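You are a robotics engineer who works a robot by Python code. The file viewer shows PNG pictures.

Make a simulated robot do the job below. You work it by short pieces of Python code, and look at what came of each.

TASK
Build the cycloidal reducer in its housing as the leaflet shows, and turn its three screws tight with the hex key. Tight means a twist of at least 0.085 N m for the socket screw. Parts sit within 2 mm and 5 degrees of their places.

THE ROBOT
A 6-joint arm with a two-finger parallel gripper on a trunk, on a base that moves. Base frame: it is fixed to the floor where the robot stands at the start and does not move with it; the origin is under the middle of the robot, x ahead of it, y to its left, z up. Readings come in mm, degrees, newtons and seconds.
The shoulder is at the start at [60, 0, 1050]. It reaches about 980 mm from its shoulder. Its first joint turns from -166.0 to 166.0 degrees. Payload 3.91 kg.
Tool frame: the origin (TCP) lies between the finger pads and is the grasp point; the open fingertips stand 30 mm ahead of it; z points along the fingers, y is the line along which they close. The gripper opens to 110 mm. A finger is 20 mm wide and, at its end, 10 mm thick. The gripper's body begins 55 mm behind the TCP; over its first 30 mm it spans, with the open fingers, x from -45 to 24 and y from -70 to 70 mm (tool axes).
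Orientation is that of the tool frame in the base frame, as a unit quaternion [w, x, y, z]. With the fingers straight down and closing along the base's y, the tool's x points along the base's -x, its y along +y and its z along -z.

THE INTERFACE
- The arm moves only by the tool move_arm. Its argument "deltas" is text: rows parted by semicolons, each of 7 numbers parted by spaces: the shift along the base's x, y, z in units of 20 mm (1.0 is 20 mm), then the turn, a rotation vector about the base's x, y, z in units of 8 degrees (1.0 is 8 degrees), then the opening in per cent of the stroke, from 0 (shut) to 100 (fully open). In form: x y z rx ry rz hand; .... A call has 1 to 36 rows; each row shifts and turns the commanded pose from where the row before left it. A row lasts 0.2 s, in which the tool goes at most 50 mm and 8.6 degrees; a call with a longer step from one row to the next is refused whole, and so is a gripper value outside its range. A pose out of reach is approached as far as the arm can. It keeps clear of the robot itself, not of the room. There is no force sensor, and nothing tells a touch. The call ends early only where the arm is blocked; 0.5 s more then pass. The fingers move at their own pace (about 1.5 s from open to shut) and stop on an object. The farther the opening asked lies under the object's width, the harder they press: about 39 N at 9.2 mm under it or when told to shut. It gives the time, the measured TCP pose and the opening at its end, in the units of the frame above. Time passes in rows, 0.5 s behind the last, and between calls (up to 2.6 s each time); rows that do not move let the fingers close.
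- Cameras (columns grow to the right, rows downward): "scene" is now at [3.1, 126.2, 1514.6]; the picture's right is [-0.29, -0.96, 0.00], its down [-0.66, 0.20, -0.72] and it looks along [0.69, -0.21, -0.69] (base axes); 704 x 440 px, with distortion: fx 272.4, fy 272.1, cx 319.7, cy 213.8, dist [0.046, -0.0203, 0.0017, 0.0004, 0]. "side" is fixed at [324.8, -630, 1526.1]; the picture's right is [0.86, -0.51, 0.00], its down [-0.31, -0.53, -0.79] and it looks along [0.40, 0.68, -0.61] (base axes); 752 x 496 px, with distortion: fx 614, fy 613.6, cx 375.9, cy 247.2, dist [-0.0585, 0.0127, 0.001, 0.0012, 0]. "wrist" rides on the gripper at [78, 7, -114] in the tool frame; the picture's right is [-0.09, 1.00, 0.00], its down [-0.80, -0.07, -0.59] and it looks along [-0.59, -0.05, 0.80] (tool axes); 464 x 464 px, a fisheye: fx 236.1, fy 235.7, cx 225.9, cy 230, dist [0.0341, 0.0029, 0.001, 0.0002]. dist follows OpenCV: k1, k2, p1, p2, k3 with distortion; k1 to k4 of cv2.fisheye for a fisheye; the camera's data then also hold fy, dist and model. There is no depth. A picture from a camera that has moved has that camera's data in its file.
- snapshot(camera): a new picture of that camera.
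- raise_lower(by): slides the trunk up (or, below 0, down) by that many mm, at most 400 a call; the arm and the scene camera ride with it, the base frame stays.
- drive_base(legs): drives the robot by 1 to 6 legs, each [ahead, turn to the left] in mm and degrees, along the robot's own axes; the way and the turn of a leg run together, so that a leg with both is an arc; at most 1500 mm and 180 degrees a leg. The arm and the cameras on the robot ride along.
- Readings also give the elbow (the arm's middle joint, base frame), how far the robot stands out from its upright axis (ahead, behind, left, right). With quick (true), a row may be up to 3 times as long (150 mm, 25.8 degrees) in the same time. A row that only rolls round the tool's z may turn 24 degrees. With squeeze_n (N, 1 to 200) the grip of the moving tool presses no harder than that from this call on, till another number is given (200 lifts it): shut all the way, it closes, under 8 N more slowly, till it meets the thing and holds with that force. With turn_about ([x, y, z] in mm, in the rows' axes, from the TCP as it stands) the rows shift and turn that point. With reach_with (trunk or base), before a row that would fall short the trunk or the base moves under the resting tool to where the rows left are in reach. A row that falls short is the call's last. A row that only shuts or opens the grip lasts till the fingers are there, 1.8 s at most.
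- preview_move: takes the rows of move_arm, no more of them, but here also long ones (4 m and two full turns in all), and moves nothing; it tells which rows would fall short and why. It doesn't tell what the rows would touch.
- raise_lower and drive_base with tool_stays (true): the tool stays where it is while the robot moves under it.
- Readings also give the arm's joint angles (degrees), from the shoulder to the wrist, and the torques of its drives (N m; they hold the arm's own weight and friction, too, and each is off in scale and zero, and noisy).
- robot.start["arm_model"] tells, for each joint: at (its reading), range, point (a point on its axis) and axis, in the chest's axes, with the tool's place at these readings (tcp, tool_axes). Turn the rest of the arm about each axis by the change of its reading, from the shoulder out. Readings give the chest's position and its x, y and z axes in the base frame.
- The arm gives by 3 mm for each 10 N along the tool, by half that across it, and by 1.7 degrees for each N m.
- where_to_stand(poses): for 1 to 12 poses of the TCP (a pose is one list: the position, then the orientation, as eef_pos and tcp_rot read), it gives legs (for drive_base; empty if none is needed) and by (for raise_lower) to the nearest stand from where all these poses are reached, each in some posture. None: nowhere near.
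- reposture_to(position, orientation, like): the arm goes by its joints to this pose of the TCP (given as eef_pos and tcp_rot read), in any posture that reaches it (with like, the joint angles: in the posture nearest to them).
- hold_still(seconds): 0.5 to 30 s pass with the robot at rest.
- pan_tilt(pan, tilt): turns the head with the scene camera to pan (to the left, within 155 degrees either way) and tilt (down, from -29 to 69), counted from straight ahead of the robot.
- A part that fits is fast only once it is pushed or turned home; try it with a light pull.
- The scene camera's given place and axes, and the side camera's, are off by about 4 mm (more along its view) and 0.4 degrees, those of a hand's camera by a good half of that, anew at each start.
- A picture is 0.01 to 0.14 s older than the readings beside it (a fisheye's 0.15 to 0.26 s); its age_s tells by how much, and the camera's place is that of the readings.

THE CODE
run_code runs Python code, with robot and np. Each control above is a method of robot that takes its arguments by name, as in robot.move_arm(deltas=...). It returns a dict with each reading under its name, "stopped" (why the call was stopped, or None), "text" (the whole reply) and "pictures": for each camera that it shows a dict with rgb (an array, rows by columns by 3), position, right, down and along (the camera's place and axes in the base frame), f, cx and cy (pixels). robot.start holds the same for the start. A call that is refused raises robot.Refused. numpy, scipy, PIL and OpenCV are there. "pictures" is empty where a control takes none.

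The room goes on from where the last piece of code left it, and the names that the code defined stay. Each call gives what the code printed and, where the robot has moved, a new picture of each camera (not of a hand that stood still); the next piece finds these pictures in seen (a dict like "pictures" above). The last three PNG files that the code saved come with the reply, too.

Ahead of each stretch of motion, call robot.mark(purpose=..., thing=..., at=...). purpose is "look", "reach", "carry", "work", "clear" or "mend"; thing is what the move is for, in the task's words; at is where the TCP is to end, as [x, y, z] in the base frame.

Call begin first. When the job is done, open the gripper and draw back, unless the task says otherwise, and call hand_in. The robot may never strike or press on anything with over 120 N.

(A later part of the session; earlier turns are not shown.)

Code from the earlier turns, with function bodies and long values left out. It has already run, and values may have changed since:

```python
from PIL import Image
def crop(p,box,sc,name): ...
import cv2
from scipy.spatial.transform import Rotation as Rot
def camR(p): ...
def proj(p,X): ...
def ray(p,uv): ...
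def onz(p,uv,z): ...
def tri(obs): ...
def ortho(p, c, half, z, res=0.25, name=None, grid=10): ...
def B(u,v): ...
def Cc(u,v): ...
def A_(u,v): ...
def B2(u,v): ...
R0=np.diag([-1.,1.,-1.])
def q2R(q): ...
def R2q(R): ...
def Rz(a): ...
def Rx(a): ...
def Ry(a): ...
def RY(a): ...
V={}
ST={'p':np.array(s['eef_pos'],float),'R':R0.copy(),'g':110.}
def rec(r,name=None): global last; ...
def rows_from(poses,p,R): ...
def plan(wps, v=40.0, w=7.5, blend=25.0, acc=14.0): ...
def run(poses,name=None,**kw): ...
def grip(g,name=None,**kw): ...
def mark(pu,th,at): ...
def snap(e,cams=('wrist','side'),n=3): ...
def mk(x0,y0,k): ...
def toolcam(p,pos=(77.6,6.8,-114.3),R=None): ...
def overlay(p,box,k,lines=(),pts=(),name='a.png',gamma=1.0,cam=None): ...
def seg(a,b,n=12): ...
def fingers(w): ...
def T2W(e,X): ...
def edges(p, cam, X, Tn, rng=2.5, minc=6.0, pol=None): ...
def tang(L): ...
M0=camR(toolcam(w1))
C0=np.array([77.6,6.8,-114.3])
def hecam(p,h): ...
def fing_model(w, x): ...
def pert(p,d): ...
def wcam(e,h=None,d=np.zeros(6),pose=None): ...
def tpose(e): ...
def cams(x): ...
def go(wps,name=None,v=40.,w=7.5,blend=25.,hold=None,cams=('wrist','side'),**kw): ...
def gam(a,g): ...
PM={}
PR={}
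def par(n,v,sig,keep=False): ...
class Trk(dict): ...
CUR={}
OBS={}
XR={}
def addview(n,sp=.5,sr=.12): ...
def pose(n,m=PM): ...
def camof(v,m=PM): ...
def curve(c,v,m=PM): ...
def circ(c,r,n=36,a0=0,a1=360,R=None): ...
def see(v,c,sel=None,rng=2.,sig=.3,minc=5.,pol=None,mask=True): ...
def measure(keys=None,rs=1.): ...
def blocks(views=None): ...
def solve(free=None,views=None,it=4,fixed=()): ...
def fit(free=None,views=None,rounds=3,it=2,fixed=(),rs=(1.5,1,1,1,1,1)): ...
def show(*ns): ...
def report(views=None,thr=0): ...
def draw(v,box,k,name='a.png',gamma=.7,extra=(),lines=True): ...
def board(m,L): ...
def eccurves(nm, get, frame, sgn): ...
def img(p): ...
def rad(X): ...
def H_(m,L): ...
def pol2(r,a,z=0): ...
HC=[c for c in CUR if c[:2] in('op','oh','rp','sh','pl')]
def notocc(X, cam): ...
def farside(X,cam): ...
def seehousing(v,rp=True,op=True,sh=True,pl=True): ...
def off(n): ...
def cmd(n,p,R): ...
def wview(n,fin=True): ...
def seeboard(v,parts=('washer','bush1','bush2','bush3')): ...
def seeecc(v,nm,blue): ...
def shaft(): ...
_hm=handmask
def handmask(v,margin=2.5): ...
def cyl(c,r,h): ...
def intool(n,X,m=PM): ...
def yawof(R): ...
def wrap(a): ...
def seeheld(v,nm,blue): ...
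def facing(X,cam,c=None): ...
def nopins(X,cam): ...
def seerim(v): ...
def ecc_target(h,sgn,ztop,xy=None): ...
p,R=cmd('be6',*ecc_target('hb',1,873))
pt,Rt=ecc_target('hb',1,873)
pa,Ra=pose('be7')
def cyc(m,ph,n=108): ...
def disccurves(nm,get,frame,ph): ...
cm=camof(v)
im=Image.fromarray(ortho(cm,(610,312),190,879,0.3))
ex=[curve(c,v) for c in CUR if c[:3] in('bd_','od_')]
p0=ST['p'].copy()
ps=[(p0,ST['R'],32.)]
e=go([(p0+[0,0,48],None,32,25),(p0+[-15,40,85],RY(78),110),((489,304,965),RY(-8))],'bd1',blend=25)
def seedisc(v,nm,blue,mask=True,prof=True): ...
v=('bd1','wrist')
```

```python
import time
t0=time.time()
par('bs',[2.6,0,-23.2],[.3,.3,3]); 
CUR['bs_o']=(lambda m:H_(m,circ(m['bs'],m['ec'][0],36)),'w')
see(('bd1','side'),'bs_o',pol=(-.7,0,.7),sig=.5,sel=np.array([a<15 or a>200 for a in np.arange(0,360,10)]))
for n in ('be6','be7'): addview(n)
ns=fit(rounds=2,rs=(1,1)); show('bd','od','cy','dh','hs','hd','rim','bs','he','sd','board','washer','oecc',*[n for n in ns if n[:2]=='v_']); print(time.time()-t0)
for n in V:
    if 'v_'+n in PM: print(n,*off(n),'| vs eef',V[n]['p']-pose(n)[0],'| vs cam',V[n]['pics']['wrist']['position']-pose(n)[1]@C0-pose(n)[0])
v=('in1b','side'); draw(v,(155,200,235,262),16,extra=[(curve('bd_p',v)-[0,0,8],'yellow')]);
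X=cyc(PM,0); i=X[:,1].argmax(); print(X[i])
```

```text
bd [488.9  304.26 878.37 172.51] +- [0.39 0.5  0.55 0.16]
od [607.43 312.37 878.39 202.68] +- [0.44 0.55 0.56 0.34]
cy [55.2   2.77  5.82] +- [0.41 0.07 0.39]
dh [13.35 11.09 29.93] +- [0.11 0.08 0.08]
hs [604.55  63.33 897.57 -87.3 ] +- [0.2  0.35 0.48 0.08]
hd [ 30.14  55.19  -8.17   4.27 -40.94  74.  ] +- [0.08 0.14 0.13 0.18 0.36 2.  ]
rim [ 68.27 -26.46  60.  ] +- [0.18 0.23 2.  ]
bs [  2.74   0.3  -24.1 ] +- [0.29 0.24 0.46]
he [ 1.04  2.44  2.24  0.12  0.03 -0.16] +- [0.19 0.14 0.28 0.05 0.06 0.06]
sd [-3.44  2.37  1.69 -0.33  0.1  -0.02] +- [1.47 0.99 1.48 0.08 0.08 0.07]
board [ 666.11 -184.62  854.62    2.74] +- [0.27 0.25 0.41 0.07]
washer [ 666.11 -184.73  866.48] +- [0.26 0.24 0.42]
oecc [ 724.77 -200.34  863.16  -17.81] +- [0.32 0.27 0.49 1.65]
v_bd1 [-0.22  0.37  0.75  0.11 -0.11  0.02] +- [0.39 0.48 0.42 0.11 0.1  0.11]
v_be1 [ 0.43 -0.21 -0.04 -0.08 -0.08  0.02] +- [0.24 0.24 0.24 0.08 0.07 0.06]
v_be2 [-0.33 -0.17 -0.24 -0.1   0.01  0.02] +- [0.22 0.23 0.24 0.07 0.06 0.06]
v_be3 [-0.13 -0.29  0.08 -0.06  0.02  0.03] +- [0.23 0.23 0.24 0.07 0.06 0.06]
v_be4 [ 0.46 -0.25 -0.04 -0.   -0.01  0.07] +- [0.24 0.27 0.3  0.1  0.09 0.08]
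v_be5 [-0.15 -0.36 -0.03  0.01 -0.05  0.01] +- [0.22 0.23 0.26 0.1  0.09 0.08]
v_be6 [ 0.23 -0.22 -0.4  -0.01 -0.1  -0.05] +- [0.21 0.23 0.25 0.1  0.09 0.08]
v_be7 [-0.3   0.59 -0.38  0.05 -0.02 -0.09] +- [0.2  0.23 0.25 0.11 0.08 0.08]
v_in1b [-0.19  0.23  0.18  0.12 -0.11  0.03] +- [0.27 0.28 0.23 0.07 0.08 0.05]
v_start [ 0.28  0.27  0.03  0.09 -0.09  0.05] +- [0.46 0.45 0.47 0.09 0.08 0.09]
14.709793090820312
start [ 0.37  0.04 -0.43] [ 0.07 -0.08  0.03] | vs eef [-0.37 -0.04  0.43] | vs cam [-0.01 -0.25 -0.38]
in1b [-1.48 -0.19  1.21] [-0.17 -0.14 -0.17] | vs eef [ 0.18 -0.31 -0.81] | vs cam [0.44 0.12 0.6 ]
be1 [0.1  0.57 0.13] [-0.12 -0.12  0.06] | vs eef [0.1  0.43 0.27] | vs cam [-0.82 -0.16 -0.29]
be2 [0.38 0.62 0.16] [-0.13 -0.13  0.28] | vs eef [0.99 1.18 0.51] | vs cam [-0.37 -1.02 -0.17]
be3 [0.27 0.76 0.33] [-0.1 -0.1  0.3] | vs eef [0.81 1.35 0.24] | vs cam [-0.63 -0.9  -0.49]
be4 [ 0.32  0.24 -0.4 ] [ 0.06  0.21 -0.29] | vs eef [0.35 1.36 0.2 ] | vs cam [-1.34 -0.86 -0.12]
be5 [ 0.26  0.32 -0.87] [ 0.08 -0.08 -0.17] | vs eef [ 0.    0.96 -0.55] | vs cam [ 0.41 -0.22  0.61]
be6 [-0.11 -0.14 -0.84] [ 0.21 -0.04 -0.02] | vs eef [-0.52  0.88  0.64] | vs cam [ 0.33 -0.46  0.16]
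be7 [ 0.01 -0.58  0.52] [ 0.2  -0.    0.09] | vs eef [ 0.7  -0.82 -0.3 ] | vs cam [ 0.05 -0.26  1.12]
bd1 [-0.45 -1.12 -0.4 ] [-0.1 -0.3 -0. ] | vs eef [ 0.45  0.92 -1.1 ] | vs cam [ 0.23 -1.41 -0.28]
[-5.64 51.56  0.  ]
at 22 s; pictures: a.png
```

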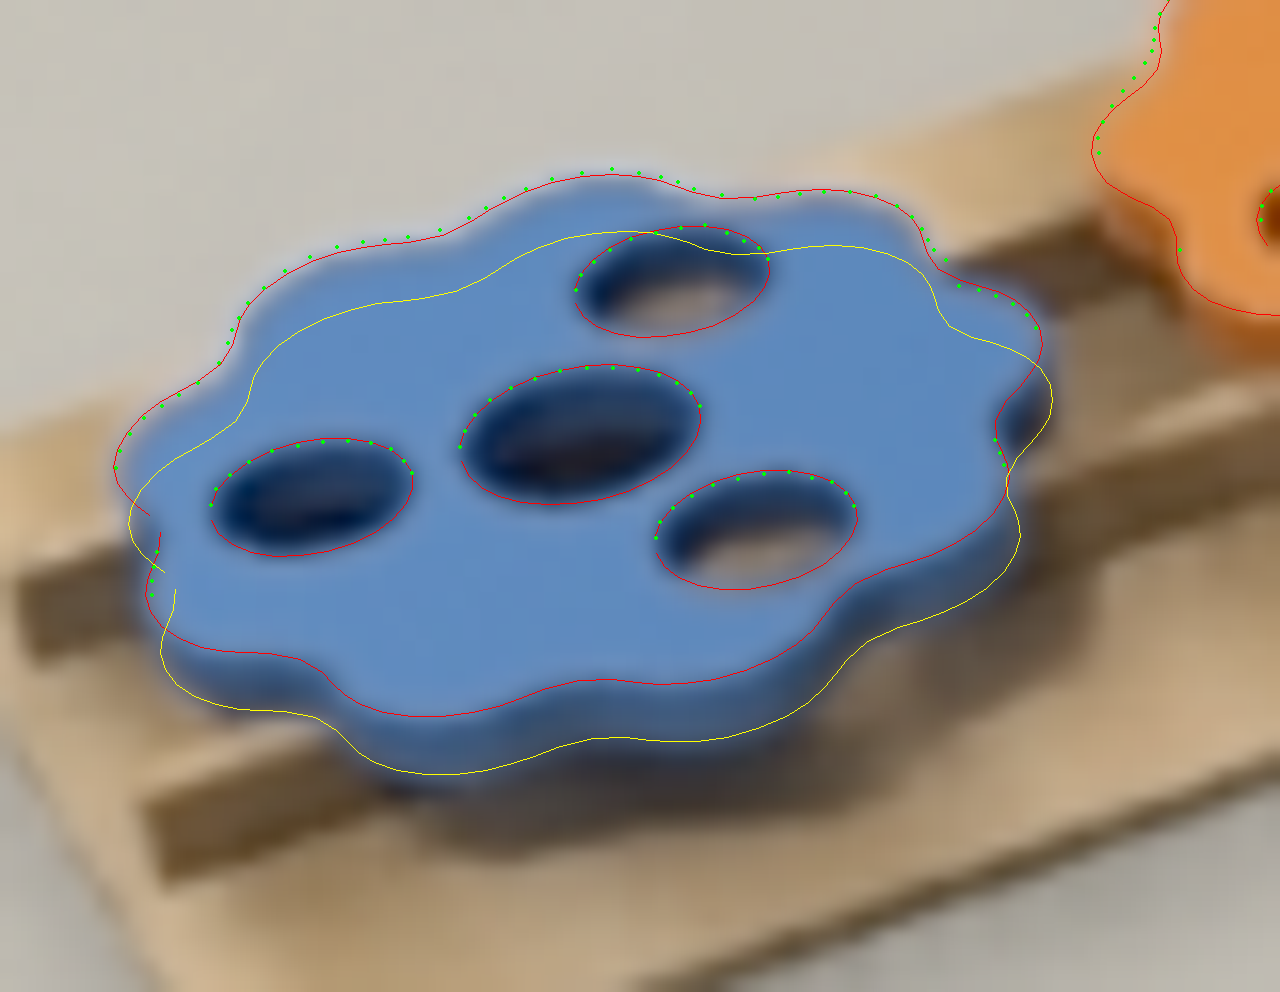

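```python
def tpose(e):
    p=e['pics']['wrist']; Rc=camR(p).T@M0
    R=Rot.from_matrix([Rc,Rc,e['R']]).mean().as_matrix(); t=(e['p']+p['position']-R@C0)/2
    if np.linalg.norm(t-e['cp'])<2.2 and not e.get('contact'): t=(2*t+e['cp'])/3
    return t,R
V['be7']['contact']=True
for n in V:
    if 'v_'+n in PM:
        old=pose(n)[0]; V[n]['tp']=tpose(V[n]); PM['v_'+n][:3]=old-V[n]['tp'][0]
b=PM['bd']; gp=b[:3]+pol2(-2.7,b[3])+[0,0,30-5.3]
p,R=cmd('bd1',gp,RY(b[3]-180))
e=go([(p+[0,0,12],R,None,25),(p,R,None,8)],'bd2')
wview('bd2'); v=('bd2','wrist'); seedisc(v,'bd',1)
fit(free=['bd','od','cy','dh','v_bd1','v_bd2'],views=['bd1','bd2','in1b']); show('bd','od','cy','dh','v_bd2'); print(off('bd2'),intool('bd2',PM['bd'][:3]),PM['bd'][3]-yawof(pose('bd2')[1]))
draw(v,(100,90,360,280),5);
```

```text
bd2 t 23.2 pos [492.3 305.7 904. ] err [0.27 0.67 0.53] rot [-0.19  0.05  0.03] w 110.2 stop None
    q [-42.3  26.5   0.  118.7   0.3  35.2  49.5] tq [  0.08 -17.15  -0.09  -5.76   0.01  -0.06   0.08] chest [  96.6    0.4 1050.3]
bd [489.   304.43 878.2  172.58] +- [0.12 0.32 0.26 0.11]
od [607.5  312.59 878.21 202.66] +- [0.17 0.38 0.27 0.31]
cy [55.16  2.84  5.79] +- [0.37 0.05 0.35]
dh [13.41 11.17 29.9 ] +- [0.07 0.05 0.07]
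v_bd2 [-0.96  0.32  0.28  0.07  0.05 -0.05] +- [0.18 0.34 0.24 0.1  0.1  0.1 ]
(array([-0.73,  0.12,  0.7 ]), array([-0.14,  0.06, -0.03])) [ 2.03 -0.97 25.99] 180.09881047346548
at 23 s; pictures: scene, wrist, side, a.png
```

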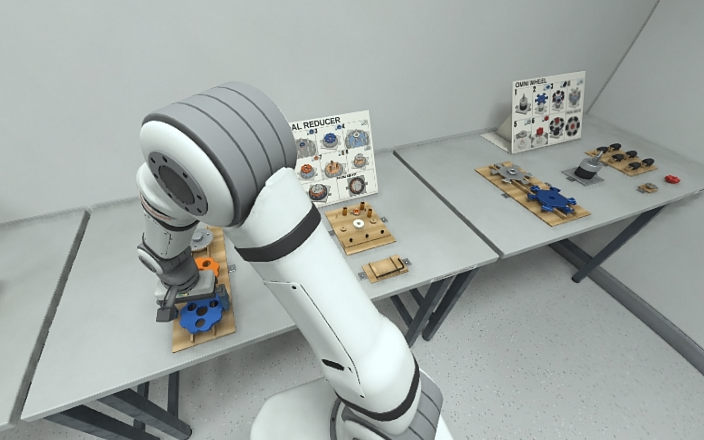

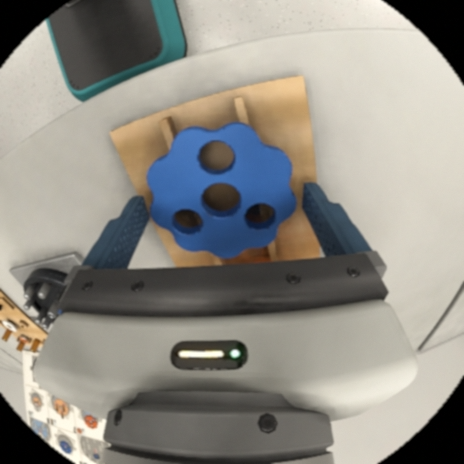

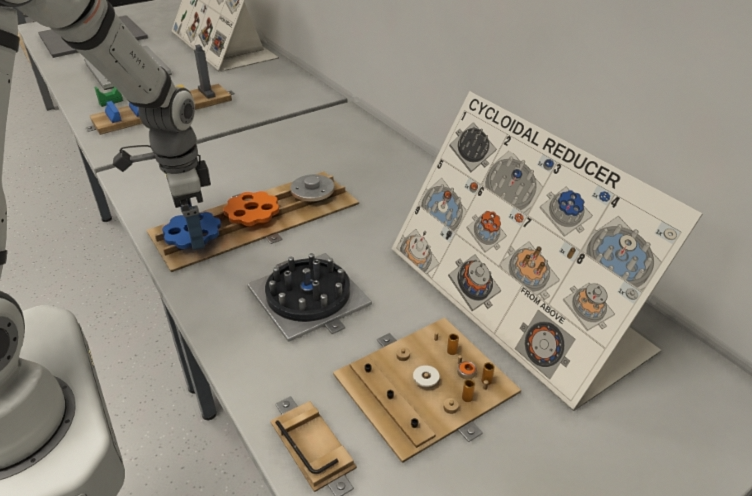

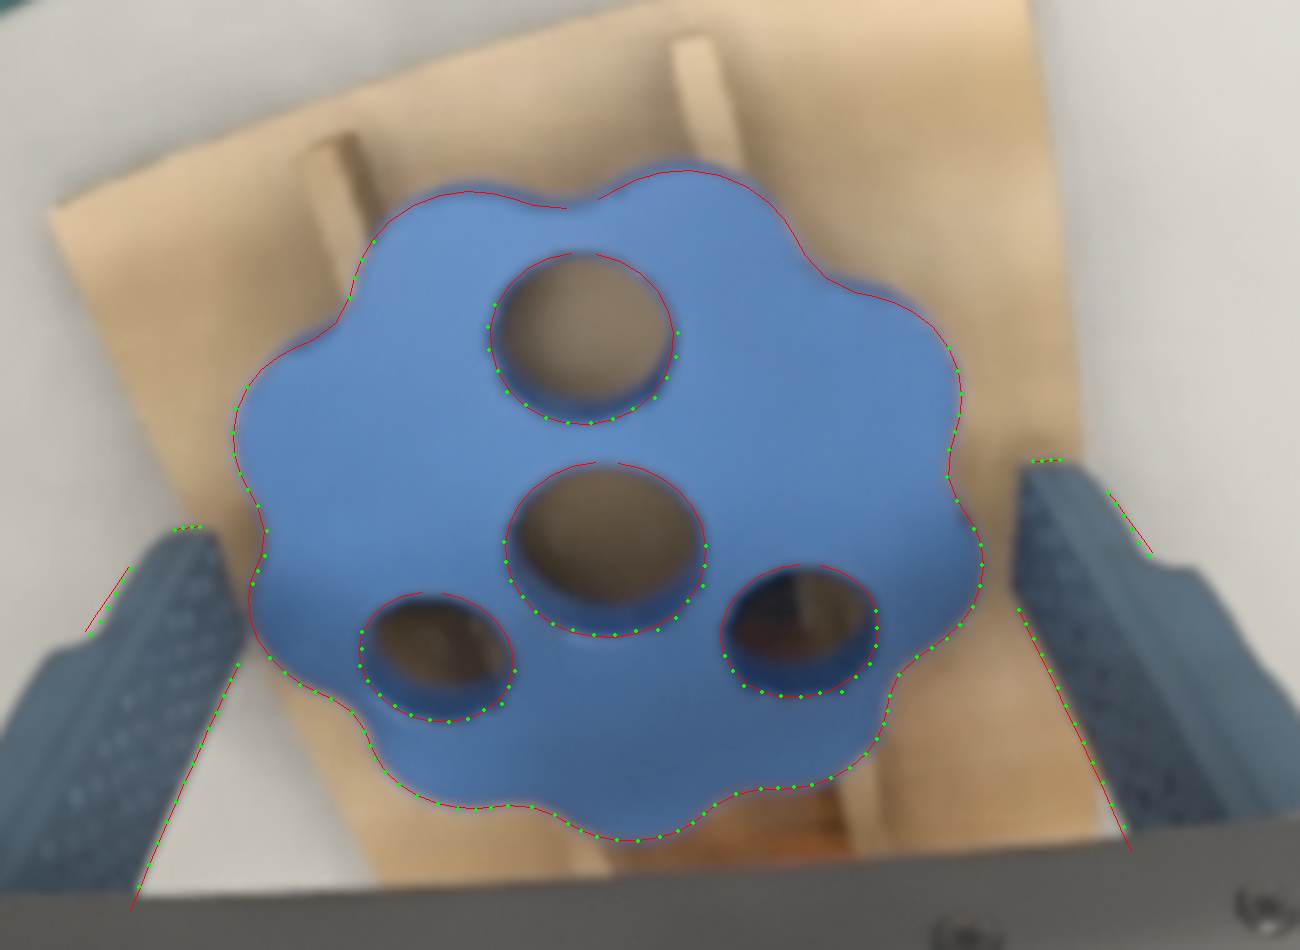

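```python
b=PM['bd']; gp=b[:3]+pol2(-2.7,b[3])+[0,0,30-5.5]
p,R=cmd('bd2',gp,RY(b[3]-180))
e=run([(p,R,110.),(p,R,110.),(p,R,0.)],'bd3',squeeze_n=30); e['pics']={}; snap(e)
wview('bd3')
par('hbd',np.r_[intool('bd3',PM['bd'][:3]),180,0,0],[2,2,1,5,3,3])
disccurves('hbd',lambda m:(m['hbd'][:3],R0.T@Rot.from_rotvec([m['hbd'][4],m['hbd'][5],0],degrees=True).as_matrix()@Rz(m['hbd'][3])),'t',0)
v=('bd3','wrist'); seedisc(v,'hbd',1)
fit(free=['hbd'],views=['bd3']); show('hbd')
draw(v,(100,90,360,280),5);
```

```text
bd3 t 24.7 pos [493.1 305.2 902.1] err [0.7  1.23 0.1 ] rot [ 0.18 -0.31 -0.07] w 102.6 stop None
    q [-42.3  26.4   0.  119.2  -0.1  34.   49.8] tq [  0.33 -16.86  -0.19  -5.24  -0.02  -0.08   0.05] chest [  96.5    0.3 1050.3]
hbd [  3.15   0.23  23.28 180.13  -0.77   0.23] +- [0.1  0.05 0.14 0.11 0.16 0.17]
at 25 s; pictures: scene, wrist, side, a.png
```

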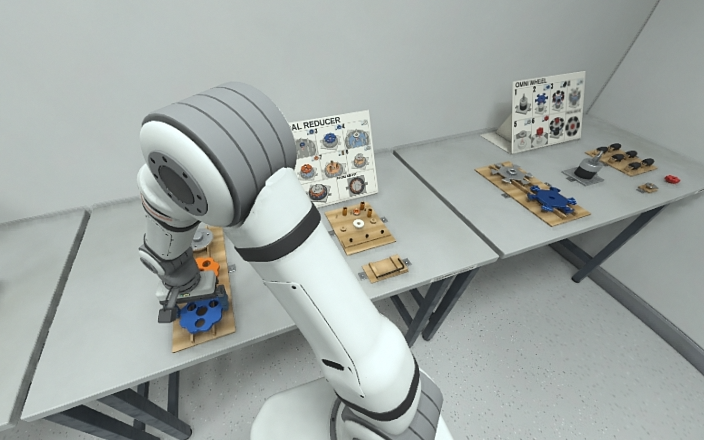

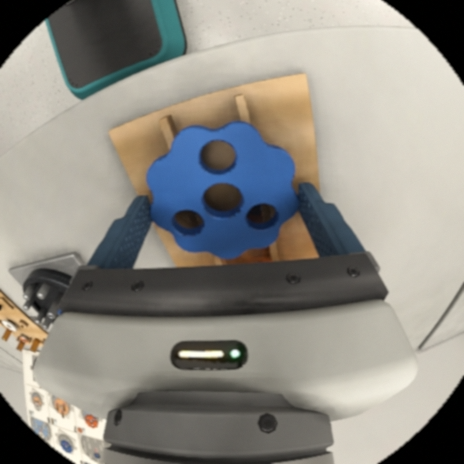

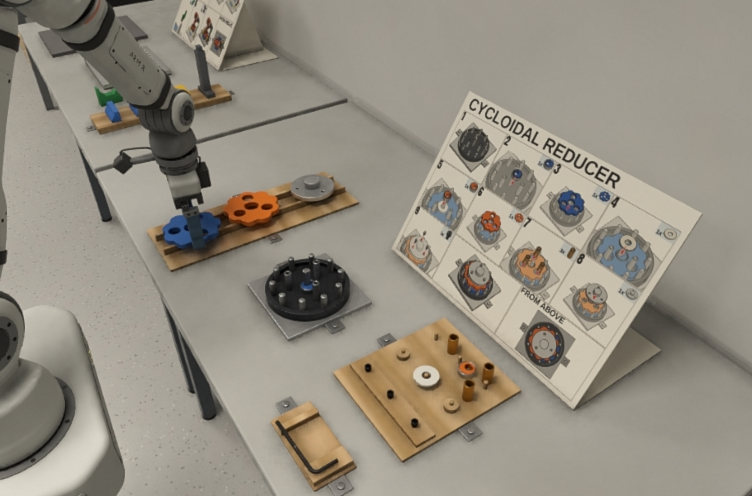

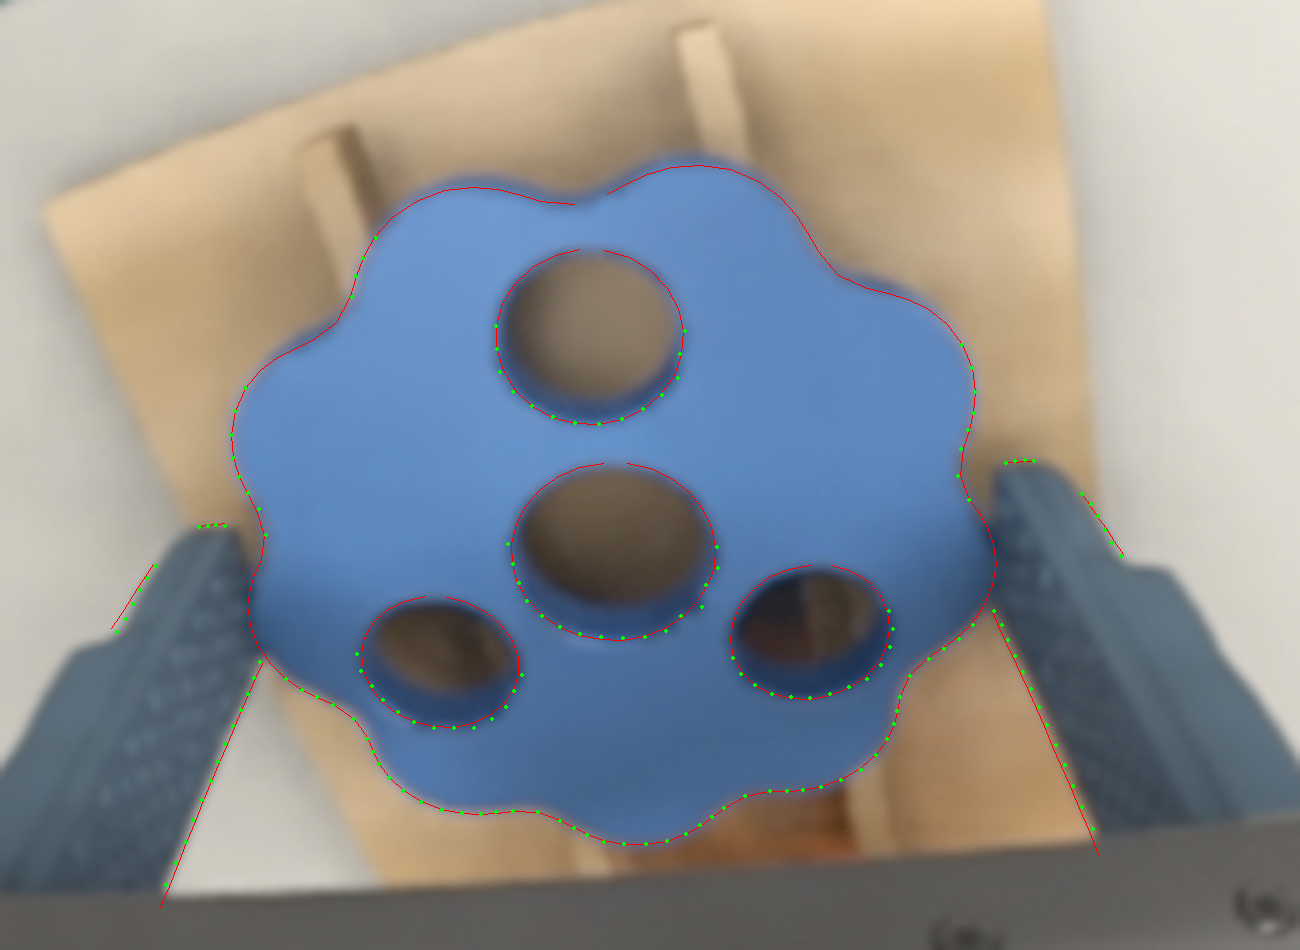

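```python
ECC=2.75
def heldR(h,m=PM): return R0.T@Rot.from_rotvec([m[h][4],m[h][5],0],degrees=True).as_matrix()@Rz(m[h][3])
def disc_target(h,sgn,ztop,lev=0.5):
    hh=PM[h]; Rp=R0.T@Rot.from_rotvec([lev*hh[4],lev*hh[5],0],degrees=True).as_matrix()@Rz(hh[3])
    R=Rz(PM['hs'][3])@Rp.T; c=H_(PM,(sgn*ECC,0,0)); c[2]=ztop
    return c-R@hh[:3],R
p,R=disc_target('hbd',1,915,0); print(p,yawof(R))
mark('carry','blue disc',(*p[:2],902))
p0=ST['p'].copy()
e=go([(p0+[0,0,25],None,None,14),(p0+[12,-25,62],RY(2)),(p+[-8,16,24],RY(86)),(p,R,None,14)],'bd4',blend=30)
def dischull(h): return [(lambda X:np.vstack([X,X+[0,0,8]]))(cyc(PM,0)@heldR(h).T+PM[h][:3])]
wview('bd4'); v=('bd4','wrist'); seedisc(v,'hbd',1)
fit(free=['hbd'],views=['bd4']); show('hbd')
draw(v,(100,70,360,280),5,extra=[curve(c,v) for c in HC if c[:2]!='pl']+[curve('rim',v)]);
```

```text
[604.77  63.74 938.28] 92.57147417790239
bd4 t 28.6 pos [606.8  63.5 938.1] err [ 2.03 -0.24 -0.18] rot [ 0.16  0.17 -0.22] w 102.6 stop None
    q [ -8.1  22.8   0.  117.6   0.3  39.8 -84.5] tq [  0.22 -16.91   0.    -6.    -0.05  -0.06   0.09] chest [  96.6    0.3 1050.3]
hbd [  2.5    0.19  23.47 180.19  -0.59   0.26] +- [0.1  0.05 0.15 0.1  0.16 0.18]
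at 29 s; pictures: scene, wrist, side, a.png
```

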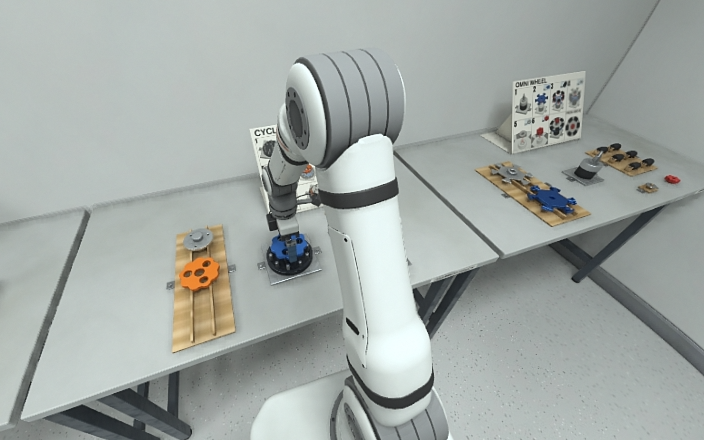

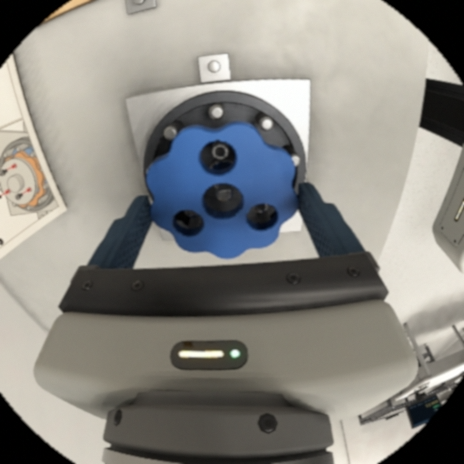

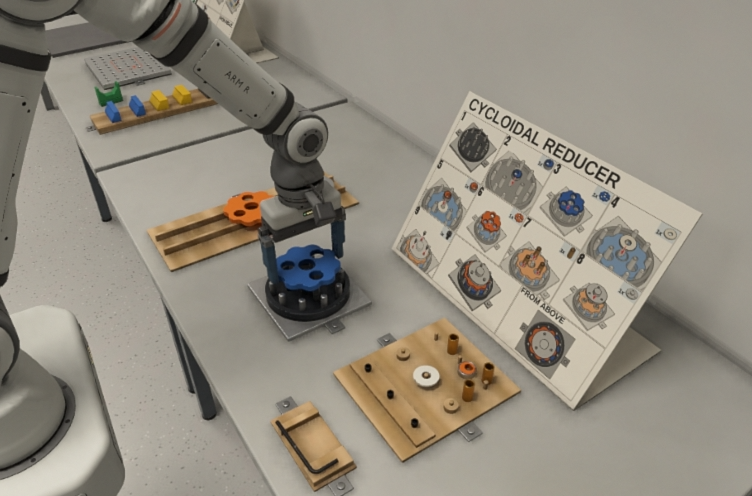

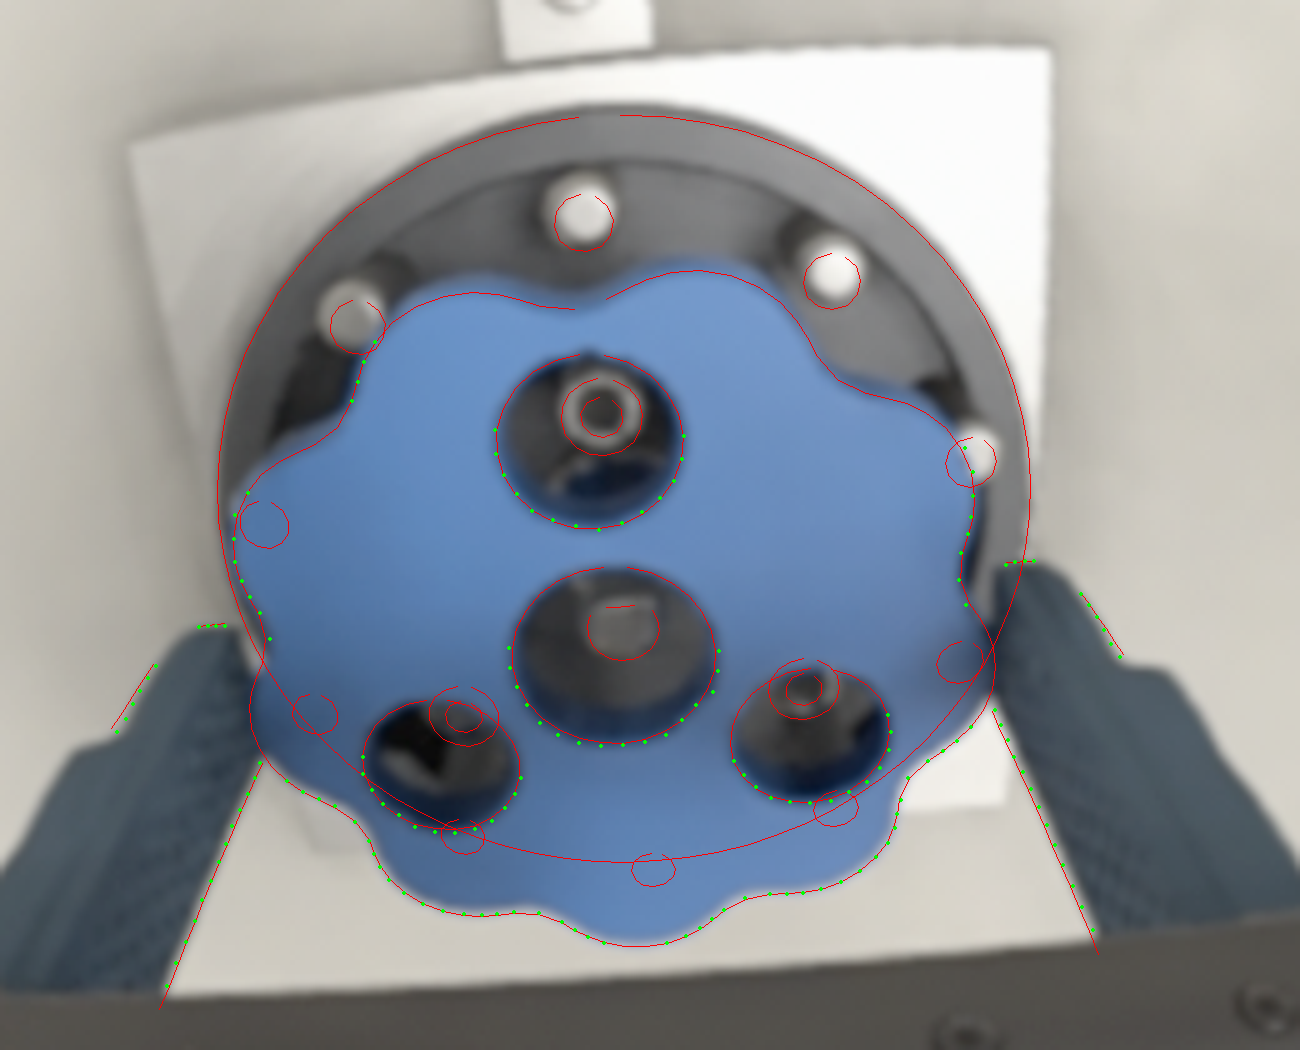

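```python
def handmask(v,margin=2.5):
    M=_hm(v,margin); e=V[v[0]]
    if 'held' in e:
        cam=camof(v); tp,tR=pose(v[0]); M2=np.zeros(M.shape,np.uint8)
        f=lambda g:proj(cam,g@tR.T+tp).round().astype(np.int32)
        for g in e['held']: cv2.fillConvexPoly(M2,cv2.convexHull(f(g)),255)
        for g1,g2 in e.get('holes',[]):
            A1=np.zeros(M.shape,np.uint8); A2=A1.copy(); cv2.fillPoly(A1,[f(g1)],255); cv2.fillPoly(A2,[f(g2)],255); M2[(A1>0)&(A2>0)]=0
        M|=cv2.dilate(M2,np.ones((5,5),np.uint8))>0
    return M
def setdisc(n,h):
    V[n]['held']=dischull(h); V[n]['holes']=[]
    for c,r in [((0,0,0),13.2)]+[(pol2(30,120*i),11) for i in range(3)]:
        X=circ(c,r)@heldR(h).T+PM[h][:3]; V[n]['holes'].append((X,X+[0,0,8]))
def seedisc(v,nm,blue,mask=True,prof=True):
    pl=(-.7,0,.7) if blue else (.7,0,-.7)
    def far(X,cam):
        t=tang(X); n=np.cross(t,[0,0,1.]); u=cam['position']-X; u/=np.linalg.norm(u,axis=1)[:,None]; return (n*u).sum(1)
    fm=_hm(v,2.) if mask else None
    def nf(X,cam):
        if fm is None: return True
        uv=proj(cam,X).round().astype(int); return ~fm[np.clip(uv[:,1],0,fm.shape[0]-1),np.clip(uv[:,0],0,fm.shape[1]-1)]
    if prof: see(v,nm+'_p',pol=pl,sig=.4,sel=lambda X,cam:(far(X,cam)<0)&nf(X,cam),mask=False)
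    for s_ in ('_c','_0','_1','_2'): see(v,nm+s_,sig=.4,pol=(0,-.3,-.7) if blue else (-.8,-.2,0),sel=lambda X,cam:nf(X,cam),mask=False)
par('ple',[74.6]*4,1); par('plz',[-41.5],.3)
for i in range(4): CUR['pl%d'%i]=(lambda m,i=i:H_(m,seg((m['ple'][i],-70,m['plz'][0]),(m['ple'][i],70,m['plz'][0]),28)@Rz(90*i).T),'w')
def plsel(X,cam):
    c=PM['hs'][:3]; ok=np.ones(len(X),bool)
    for z in (858,864,872,880,890):
        t=(z-X[:,2])/(cam['position'][2]-X[:,2]); Y=X+(cam['position']-X)*t[:,None]; ok&=np.hypot(*(Y[:,:2]-c[:2]).T)>(72 if z<875 else 64)
    return ok&(np.abs((X-c)@Rz(PM['hs'][3])[:,1])>14)
def seeplate(v,ids=(0,1,3)):
    for i in ids: see(v,'pl%d'%i,sel=plsel,sig=.4,minc=4,pol=(.33,.33,.33),rng=2)
for n in ('be4','be5','be6','be7'): seeplate((n,'wrist'))
fit(free=['ple','plz'],views=['be4','be5','be6','be7']); show('ple','plz')
for k in list(OBS):
    if k[0][0]=='bd3' and k[1][:3]=='hbd': del OBS[k]
v=('bd4','wrist'); setdisc('bd4','hbd'); seedisc(v,'hbd',1); seehousing(v,pl=False); seerim(v); seeplate(v)
fit(free=['hbd','v_bd4'],views=['bd4'],rounds=4); show('hbd','v_bd4'); print(off('bd4'))
def need(n,tg):
    pt,Rt=tg; pa,Ra=pose(n); print('need',pt-pa,Rot.from_matrix(Rt@Ra.T).as_rotvec(degrees=True))
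need('bd4',disc_target('hbd',1,915))
draw(v,(100,70,360,280),5); draw(('be7','wrist'),(90,70,350,280),5,'b.png');
```

```text
ple [73.96 73.89 74.6  73.79] +- [0.04 0.13 1.   0.11]
plz [-41.61] +- [0.27]
hbd [  2.8    0.23  23.35 180.15  -0.64   0.01] +- [0.08 0.04 0.14 0.09 0.14 0.15]
v_bd4 [-0.19  1.22 -0.23  0.09 -0.03 -0.02] +- [0.1  0.12 0.16 0.09 0.07 0.06]
(array([ 0.86,  0.69, -0.25]), array([ 0.32,  0.19, -0.25]))
need [-0.71 -1.04  0.31] [-0.33  0.13  0.23]
at 29 s; pictures: a.png, b.png
```

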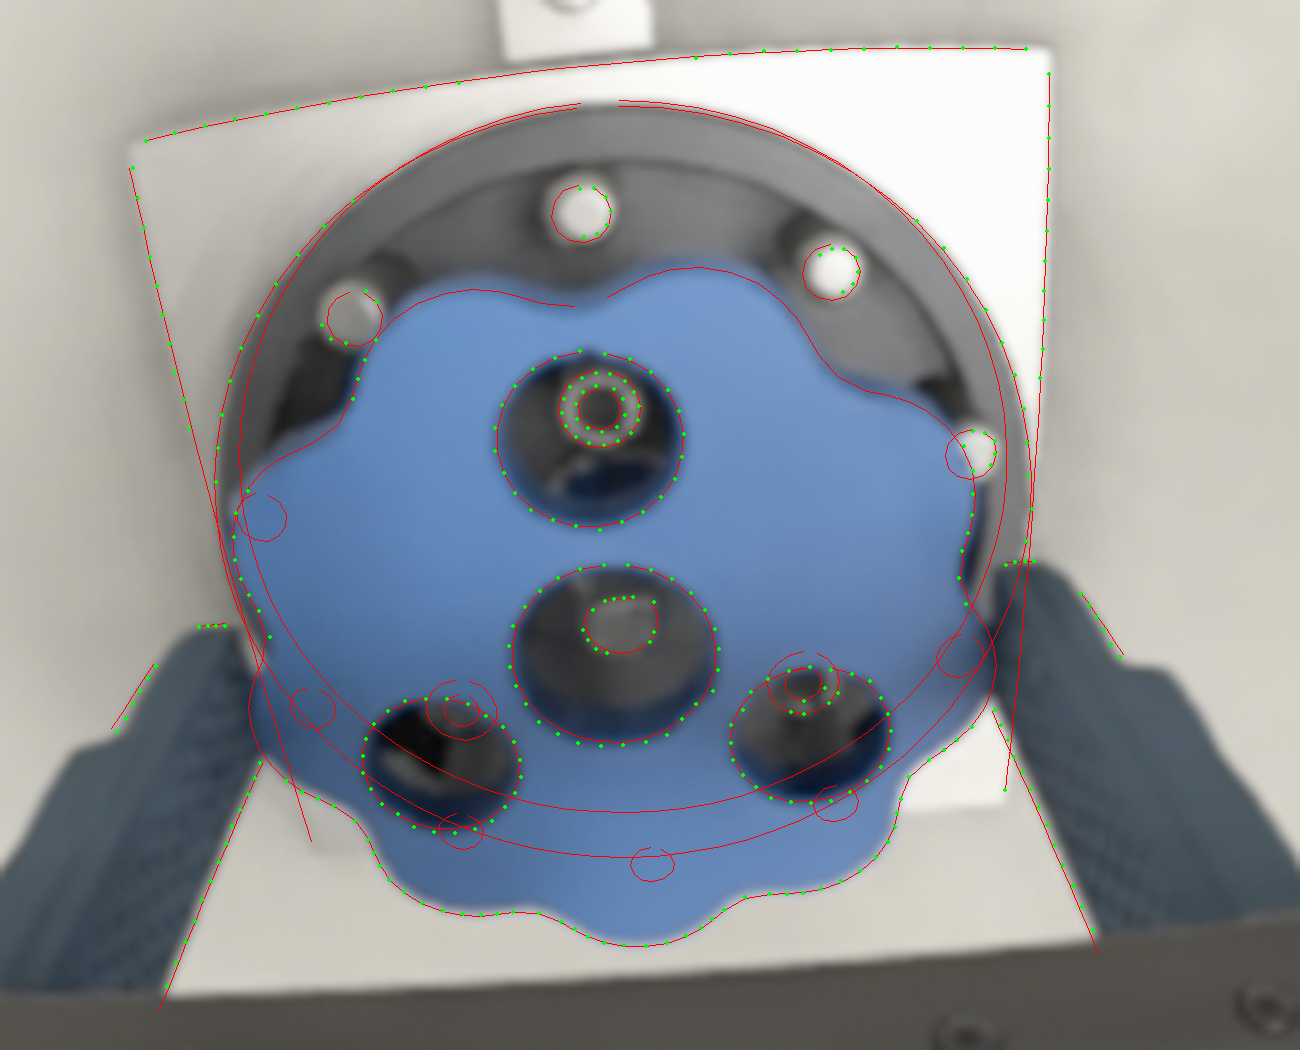

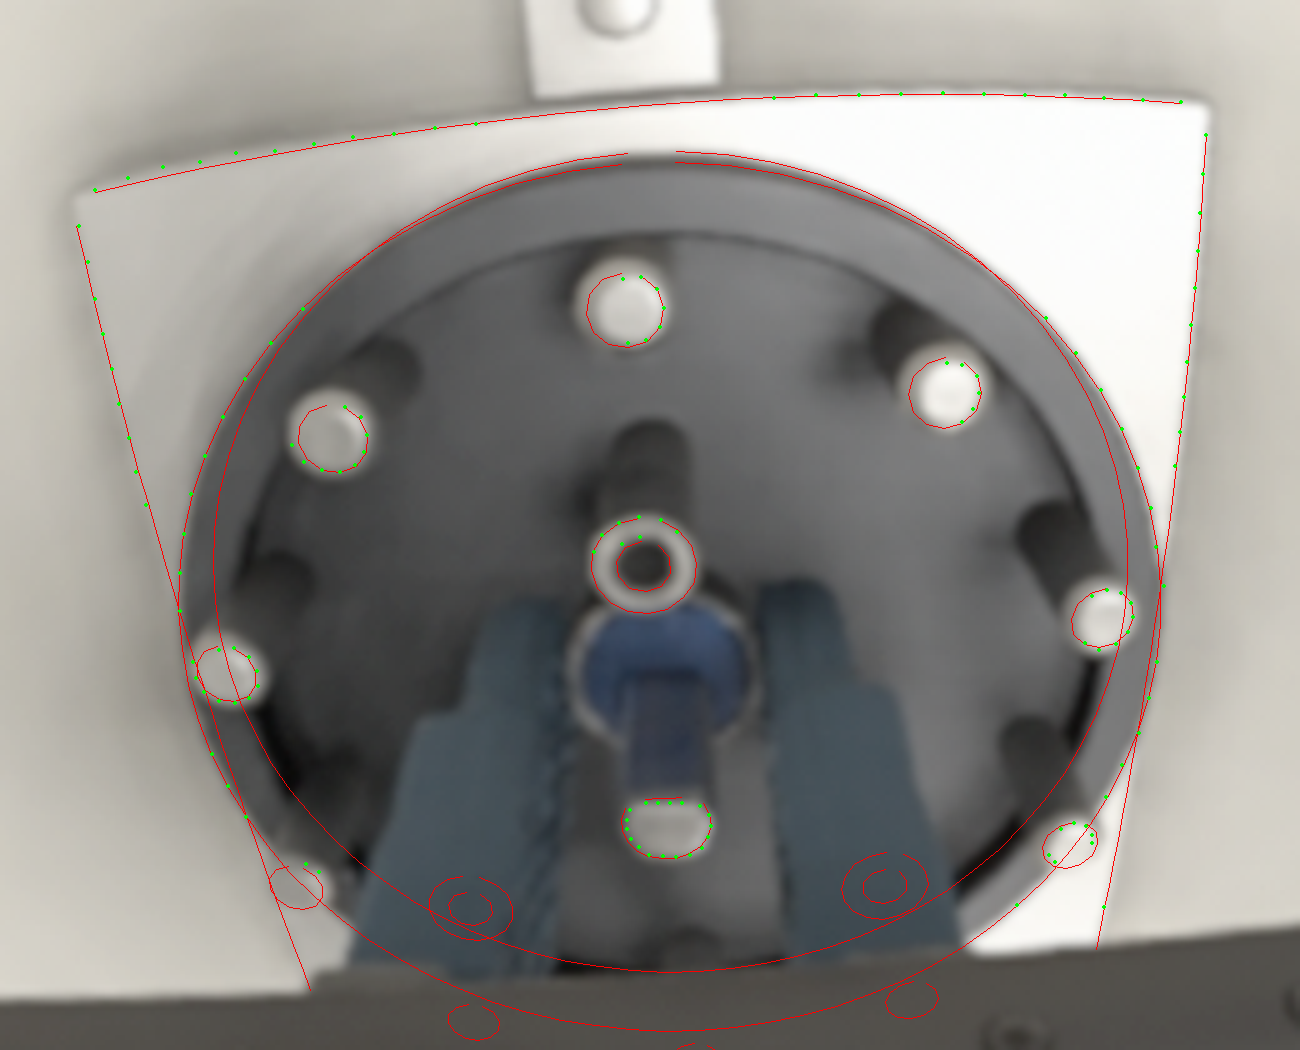

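```python
def hview(n,h=None,blue=True,contact=False,op=True,sh=True,disc=True):
    if contact: V[n]['contact']=True
    wview(n,False); v=(n,'wrist'); fr=['v_'+n]
    if contact: PR['v_'+n][1][:3]=.9
    if h and disc: setdisc(n,h); seedisc(v,h,blue); fr.append(h)
    seehousing(v,pl=False,op=op,sh=sh); seerim(v); seeplate(v)
    fit(free=fr,views=[n],rounds=4,rs=(1.8,1.3,1,1)); show(*fr); print('off',*off(n)); return v
e=go([cmd('bd4',*disc_target('hbd',1,900))],'bd5',v=8)
v=hview('bd5','hbd'); need('bd5',disc_target('hbd',1,900)); draw(v,(100,70,360,280),5);
```

```text
bd5 t 29.6 pos [604.1  65.7 924.3] err [0.04 3.   0.7 ] rot [ 0.08  0.11 -0.04] w 102.6 stop None
    q [ -8.3  24.2   0.  118.4  -0.5  37.8 -84.1] tq [ -0.17 -17.51  -0.24  -6.03  -0.08  -0.04   0.06] chest [  96.6    0.4 1050.3]
v_bd5 [ 0.71 -0.48 -0.36  0.17  0.1  -0.04] +- [0.07 0.1  0.13 0.09 0.06 0.05]
hbd [  2.76   0.2   23.43 180.12  -0.68  -0.07] +- [0.08 0.04 0.14 0.09 0.15 0.15]
off [ 0.72  0.36 -0.55] [ 0.24  0.15 -0.06]
need [0.11 0.31 0.38] [ 0.04  0.06 -0.15]
at 30 s; pictures: scene, wrist, side, a.png
```

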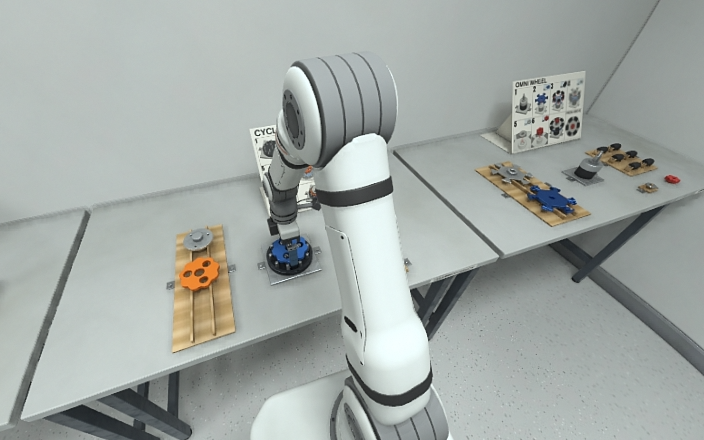

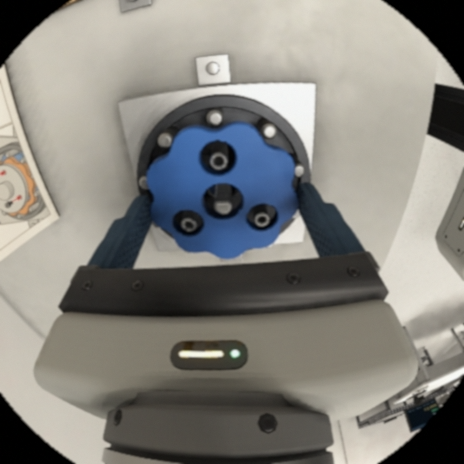

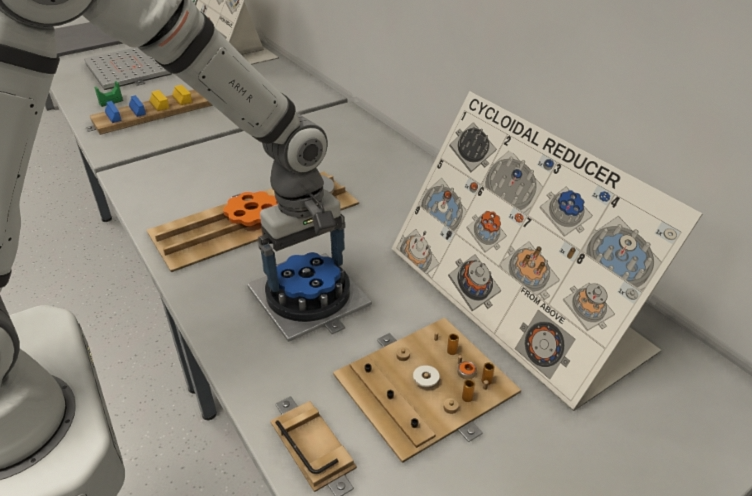

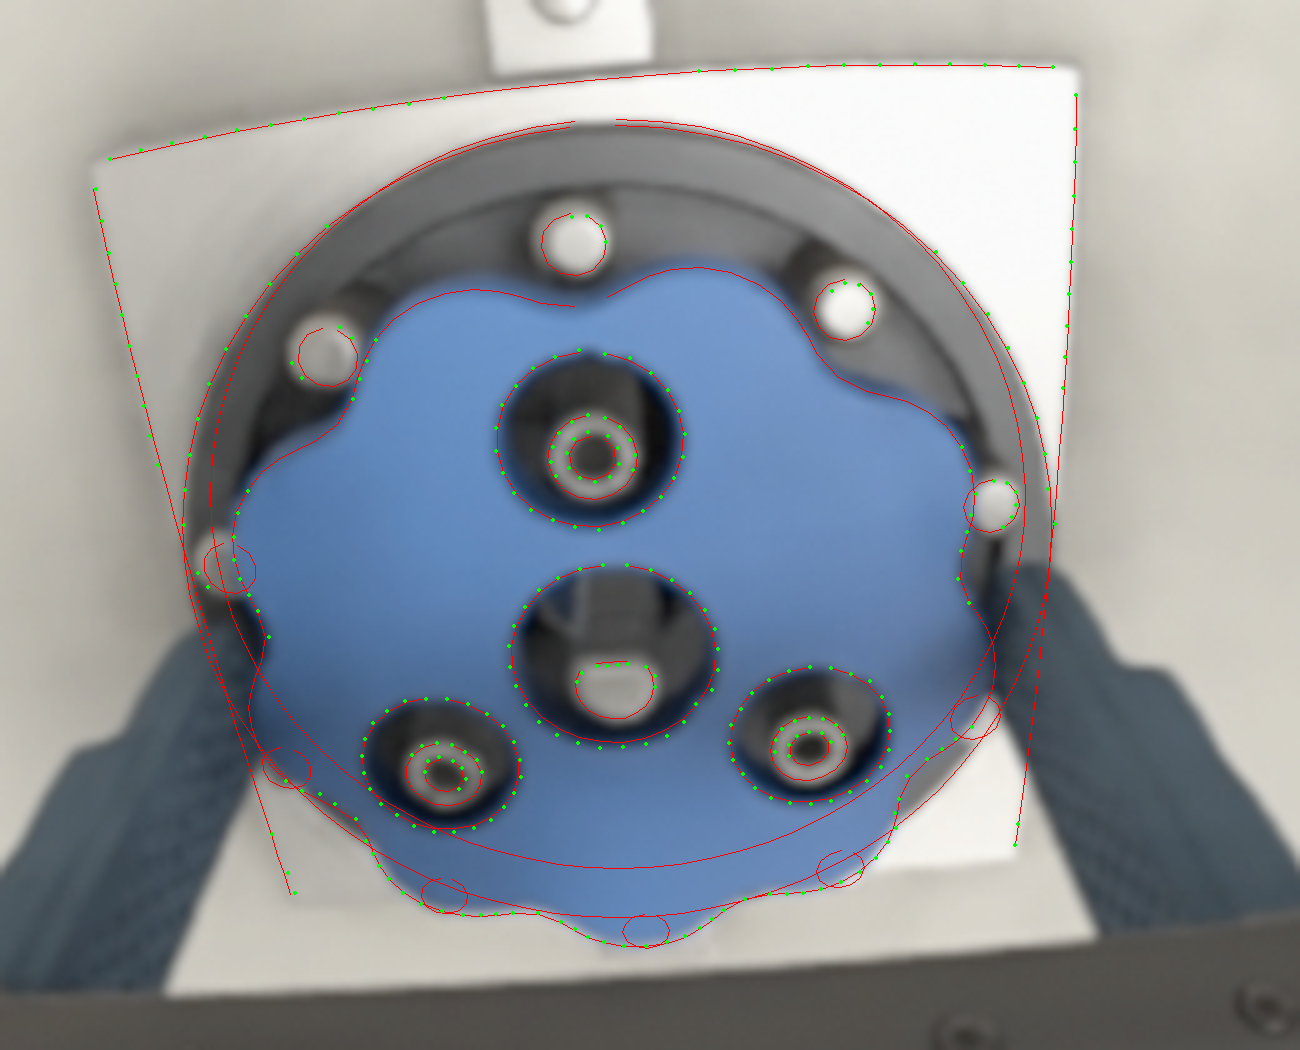

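```python
ECC=2.8
e=go([cmd('bd5',*disc_target('hbd',1,886))],'bd6',v=4)
v=hview('bd6','hbd',contact=True); need('bd6',disc_target('hbd',1,886)); draw(v,(100,70,360,280),5,lines=False,extra=[curve('hbd_p',v),curve('bs_o',v)]);
```

```text
bd6 t 30.9 pos [606.2  63.5 910.3] err [2.02 0.54 0.32] rot [0.04 0.04 0.11] w 102.6 stop None
    q [ -8.2  25.7   0.  118.6  -0.5  36.  -84.2] tq [ -0.19 -17.48  -0.4   -5.68   0.04   0.02  -0.01] chest [  96.6    0.3 1050.3]
v_bd6 [-0.74  0.78  0.04  0.08  0.01 -0.06] +- [0.09 0.08 0.11 0.08 0.08 0.05]
hbd [  3.1    0.22  23.89 180.06  -0.71  -2.37] +- [0.08 0.05 0.15 0.1  0.17 0.18]
off [0.84 0.35 0.02] [0.09 0.06 0.11]
need [-0.12  0.82 -0.17] [-1.    0.05 -0.12]
at 31 s; pictures: scene, wrist, side, a.png
```

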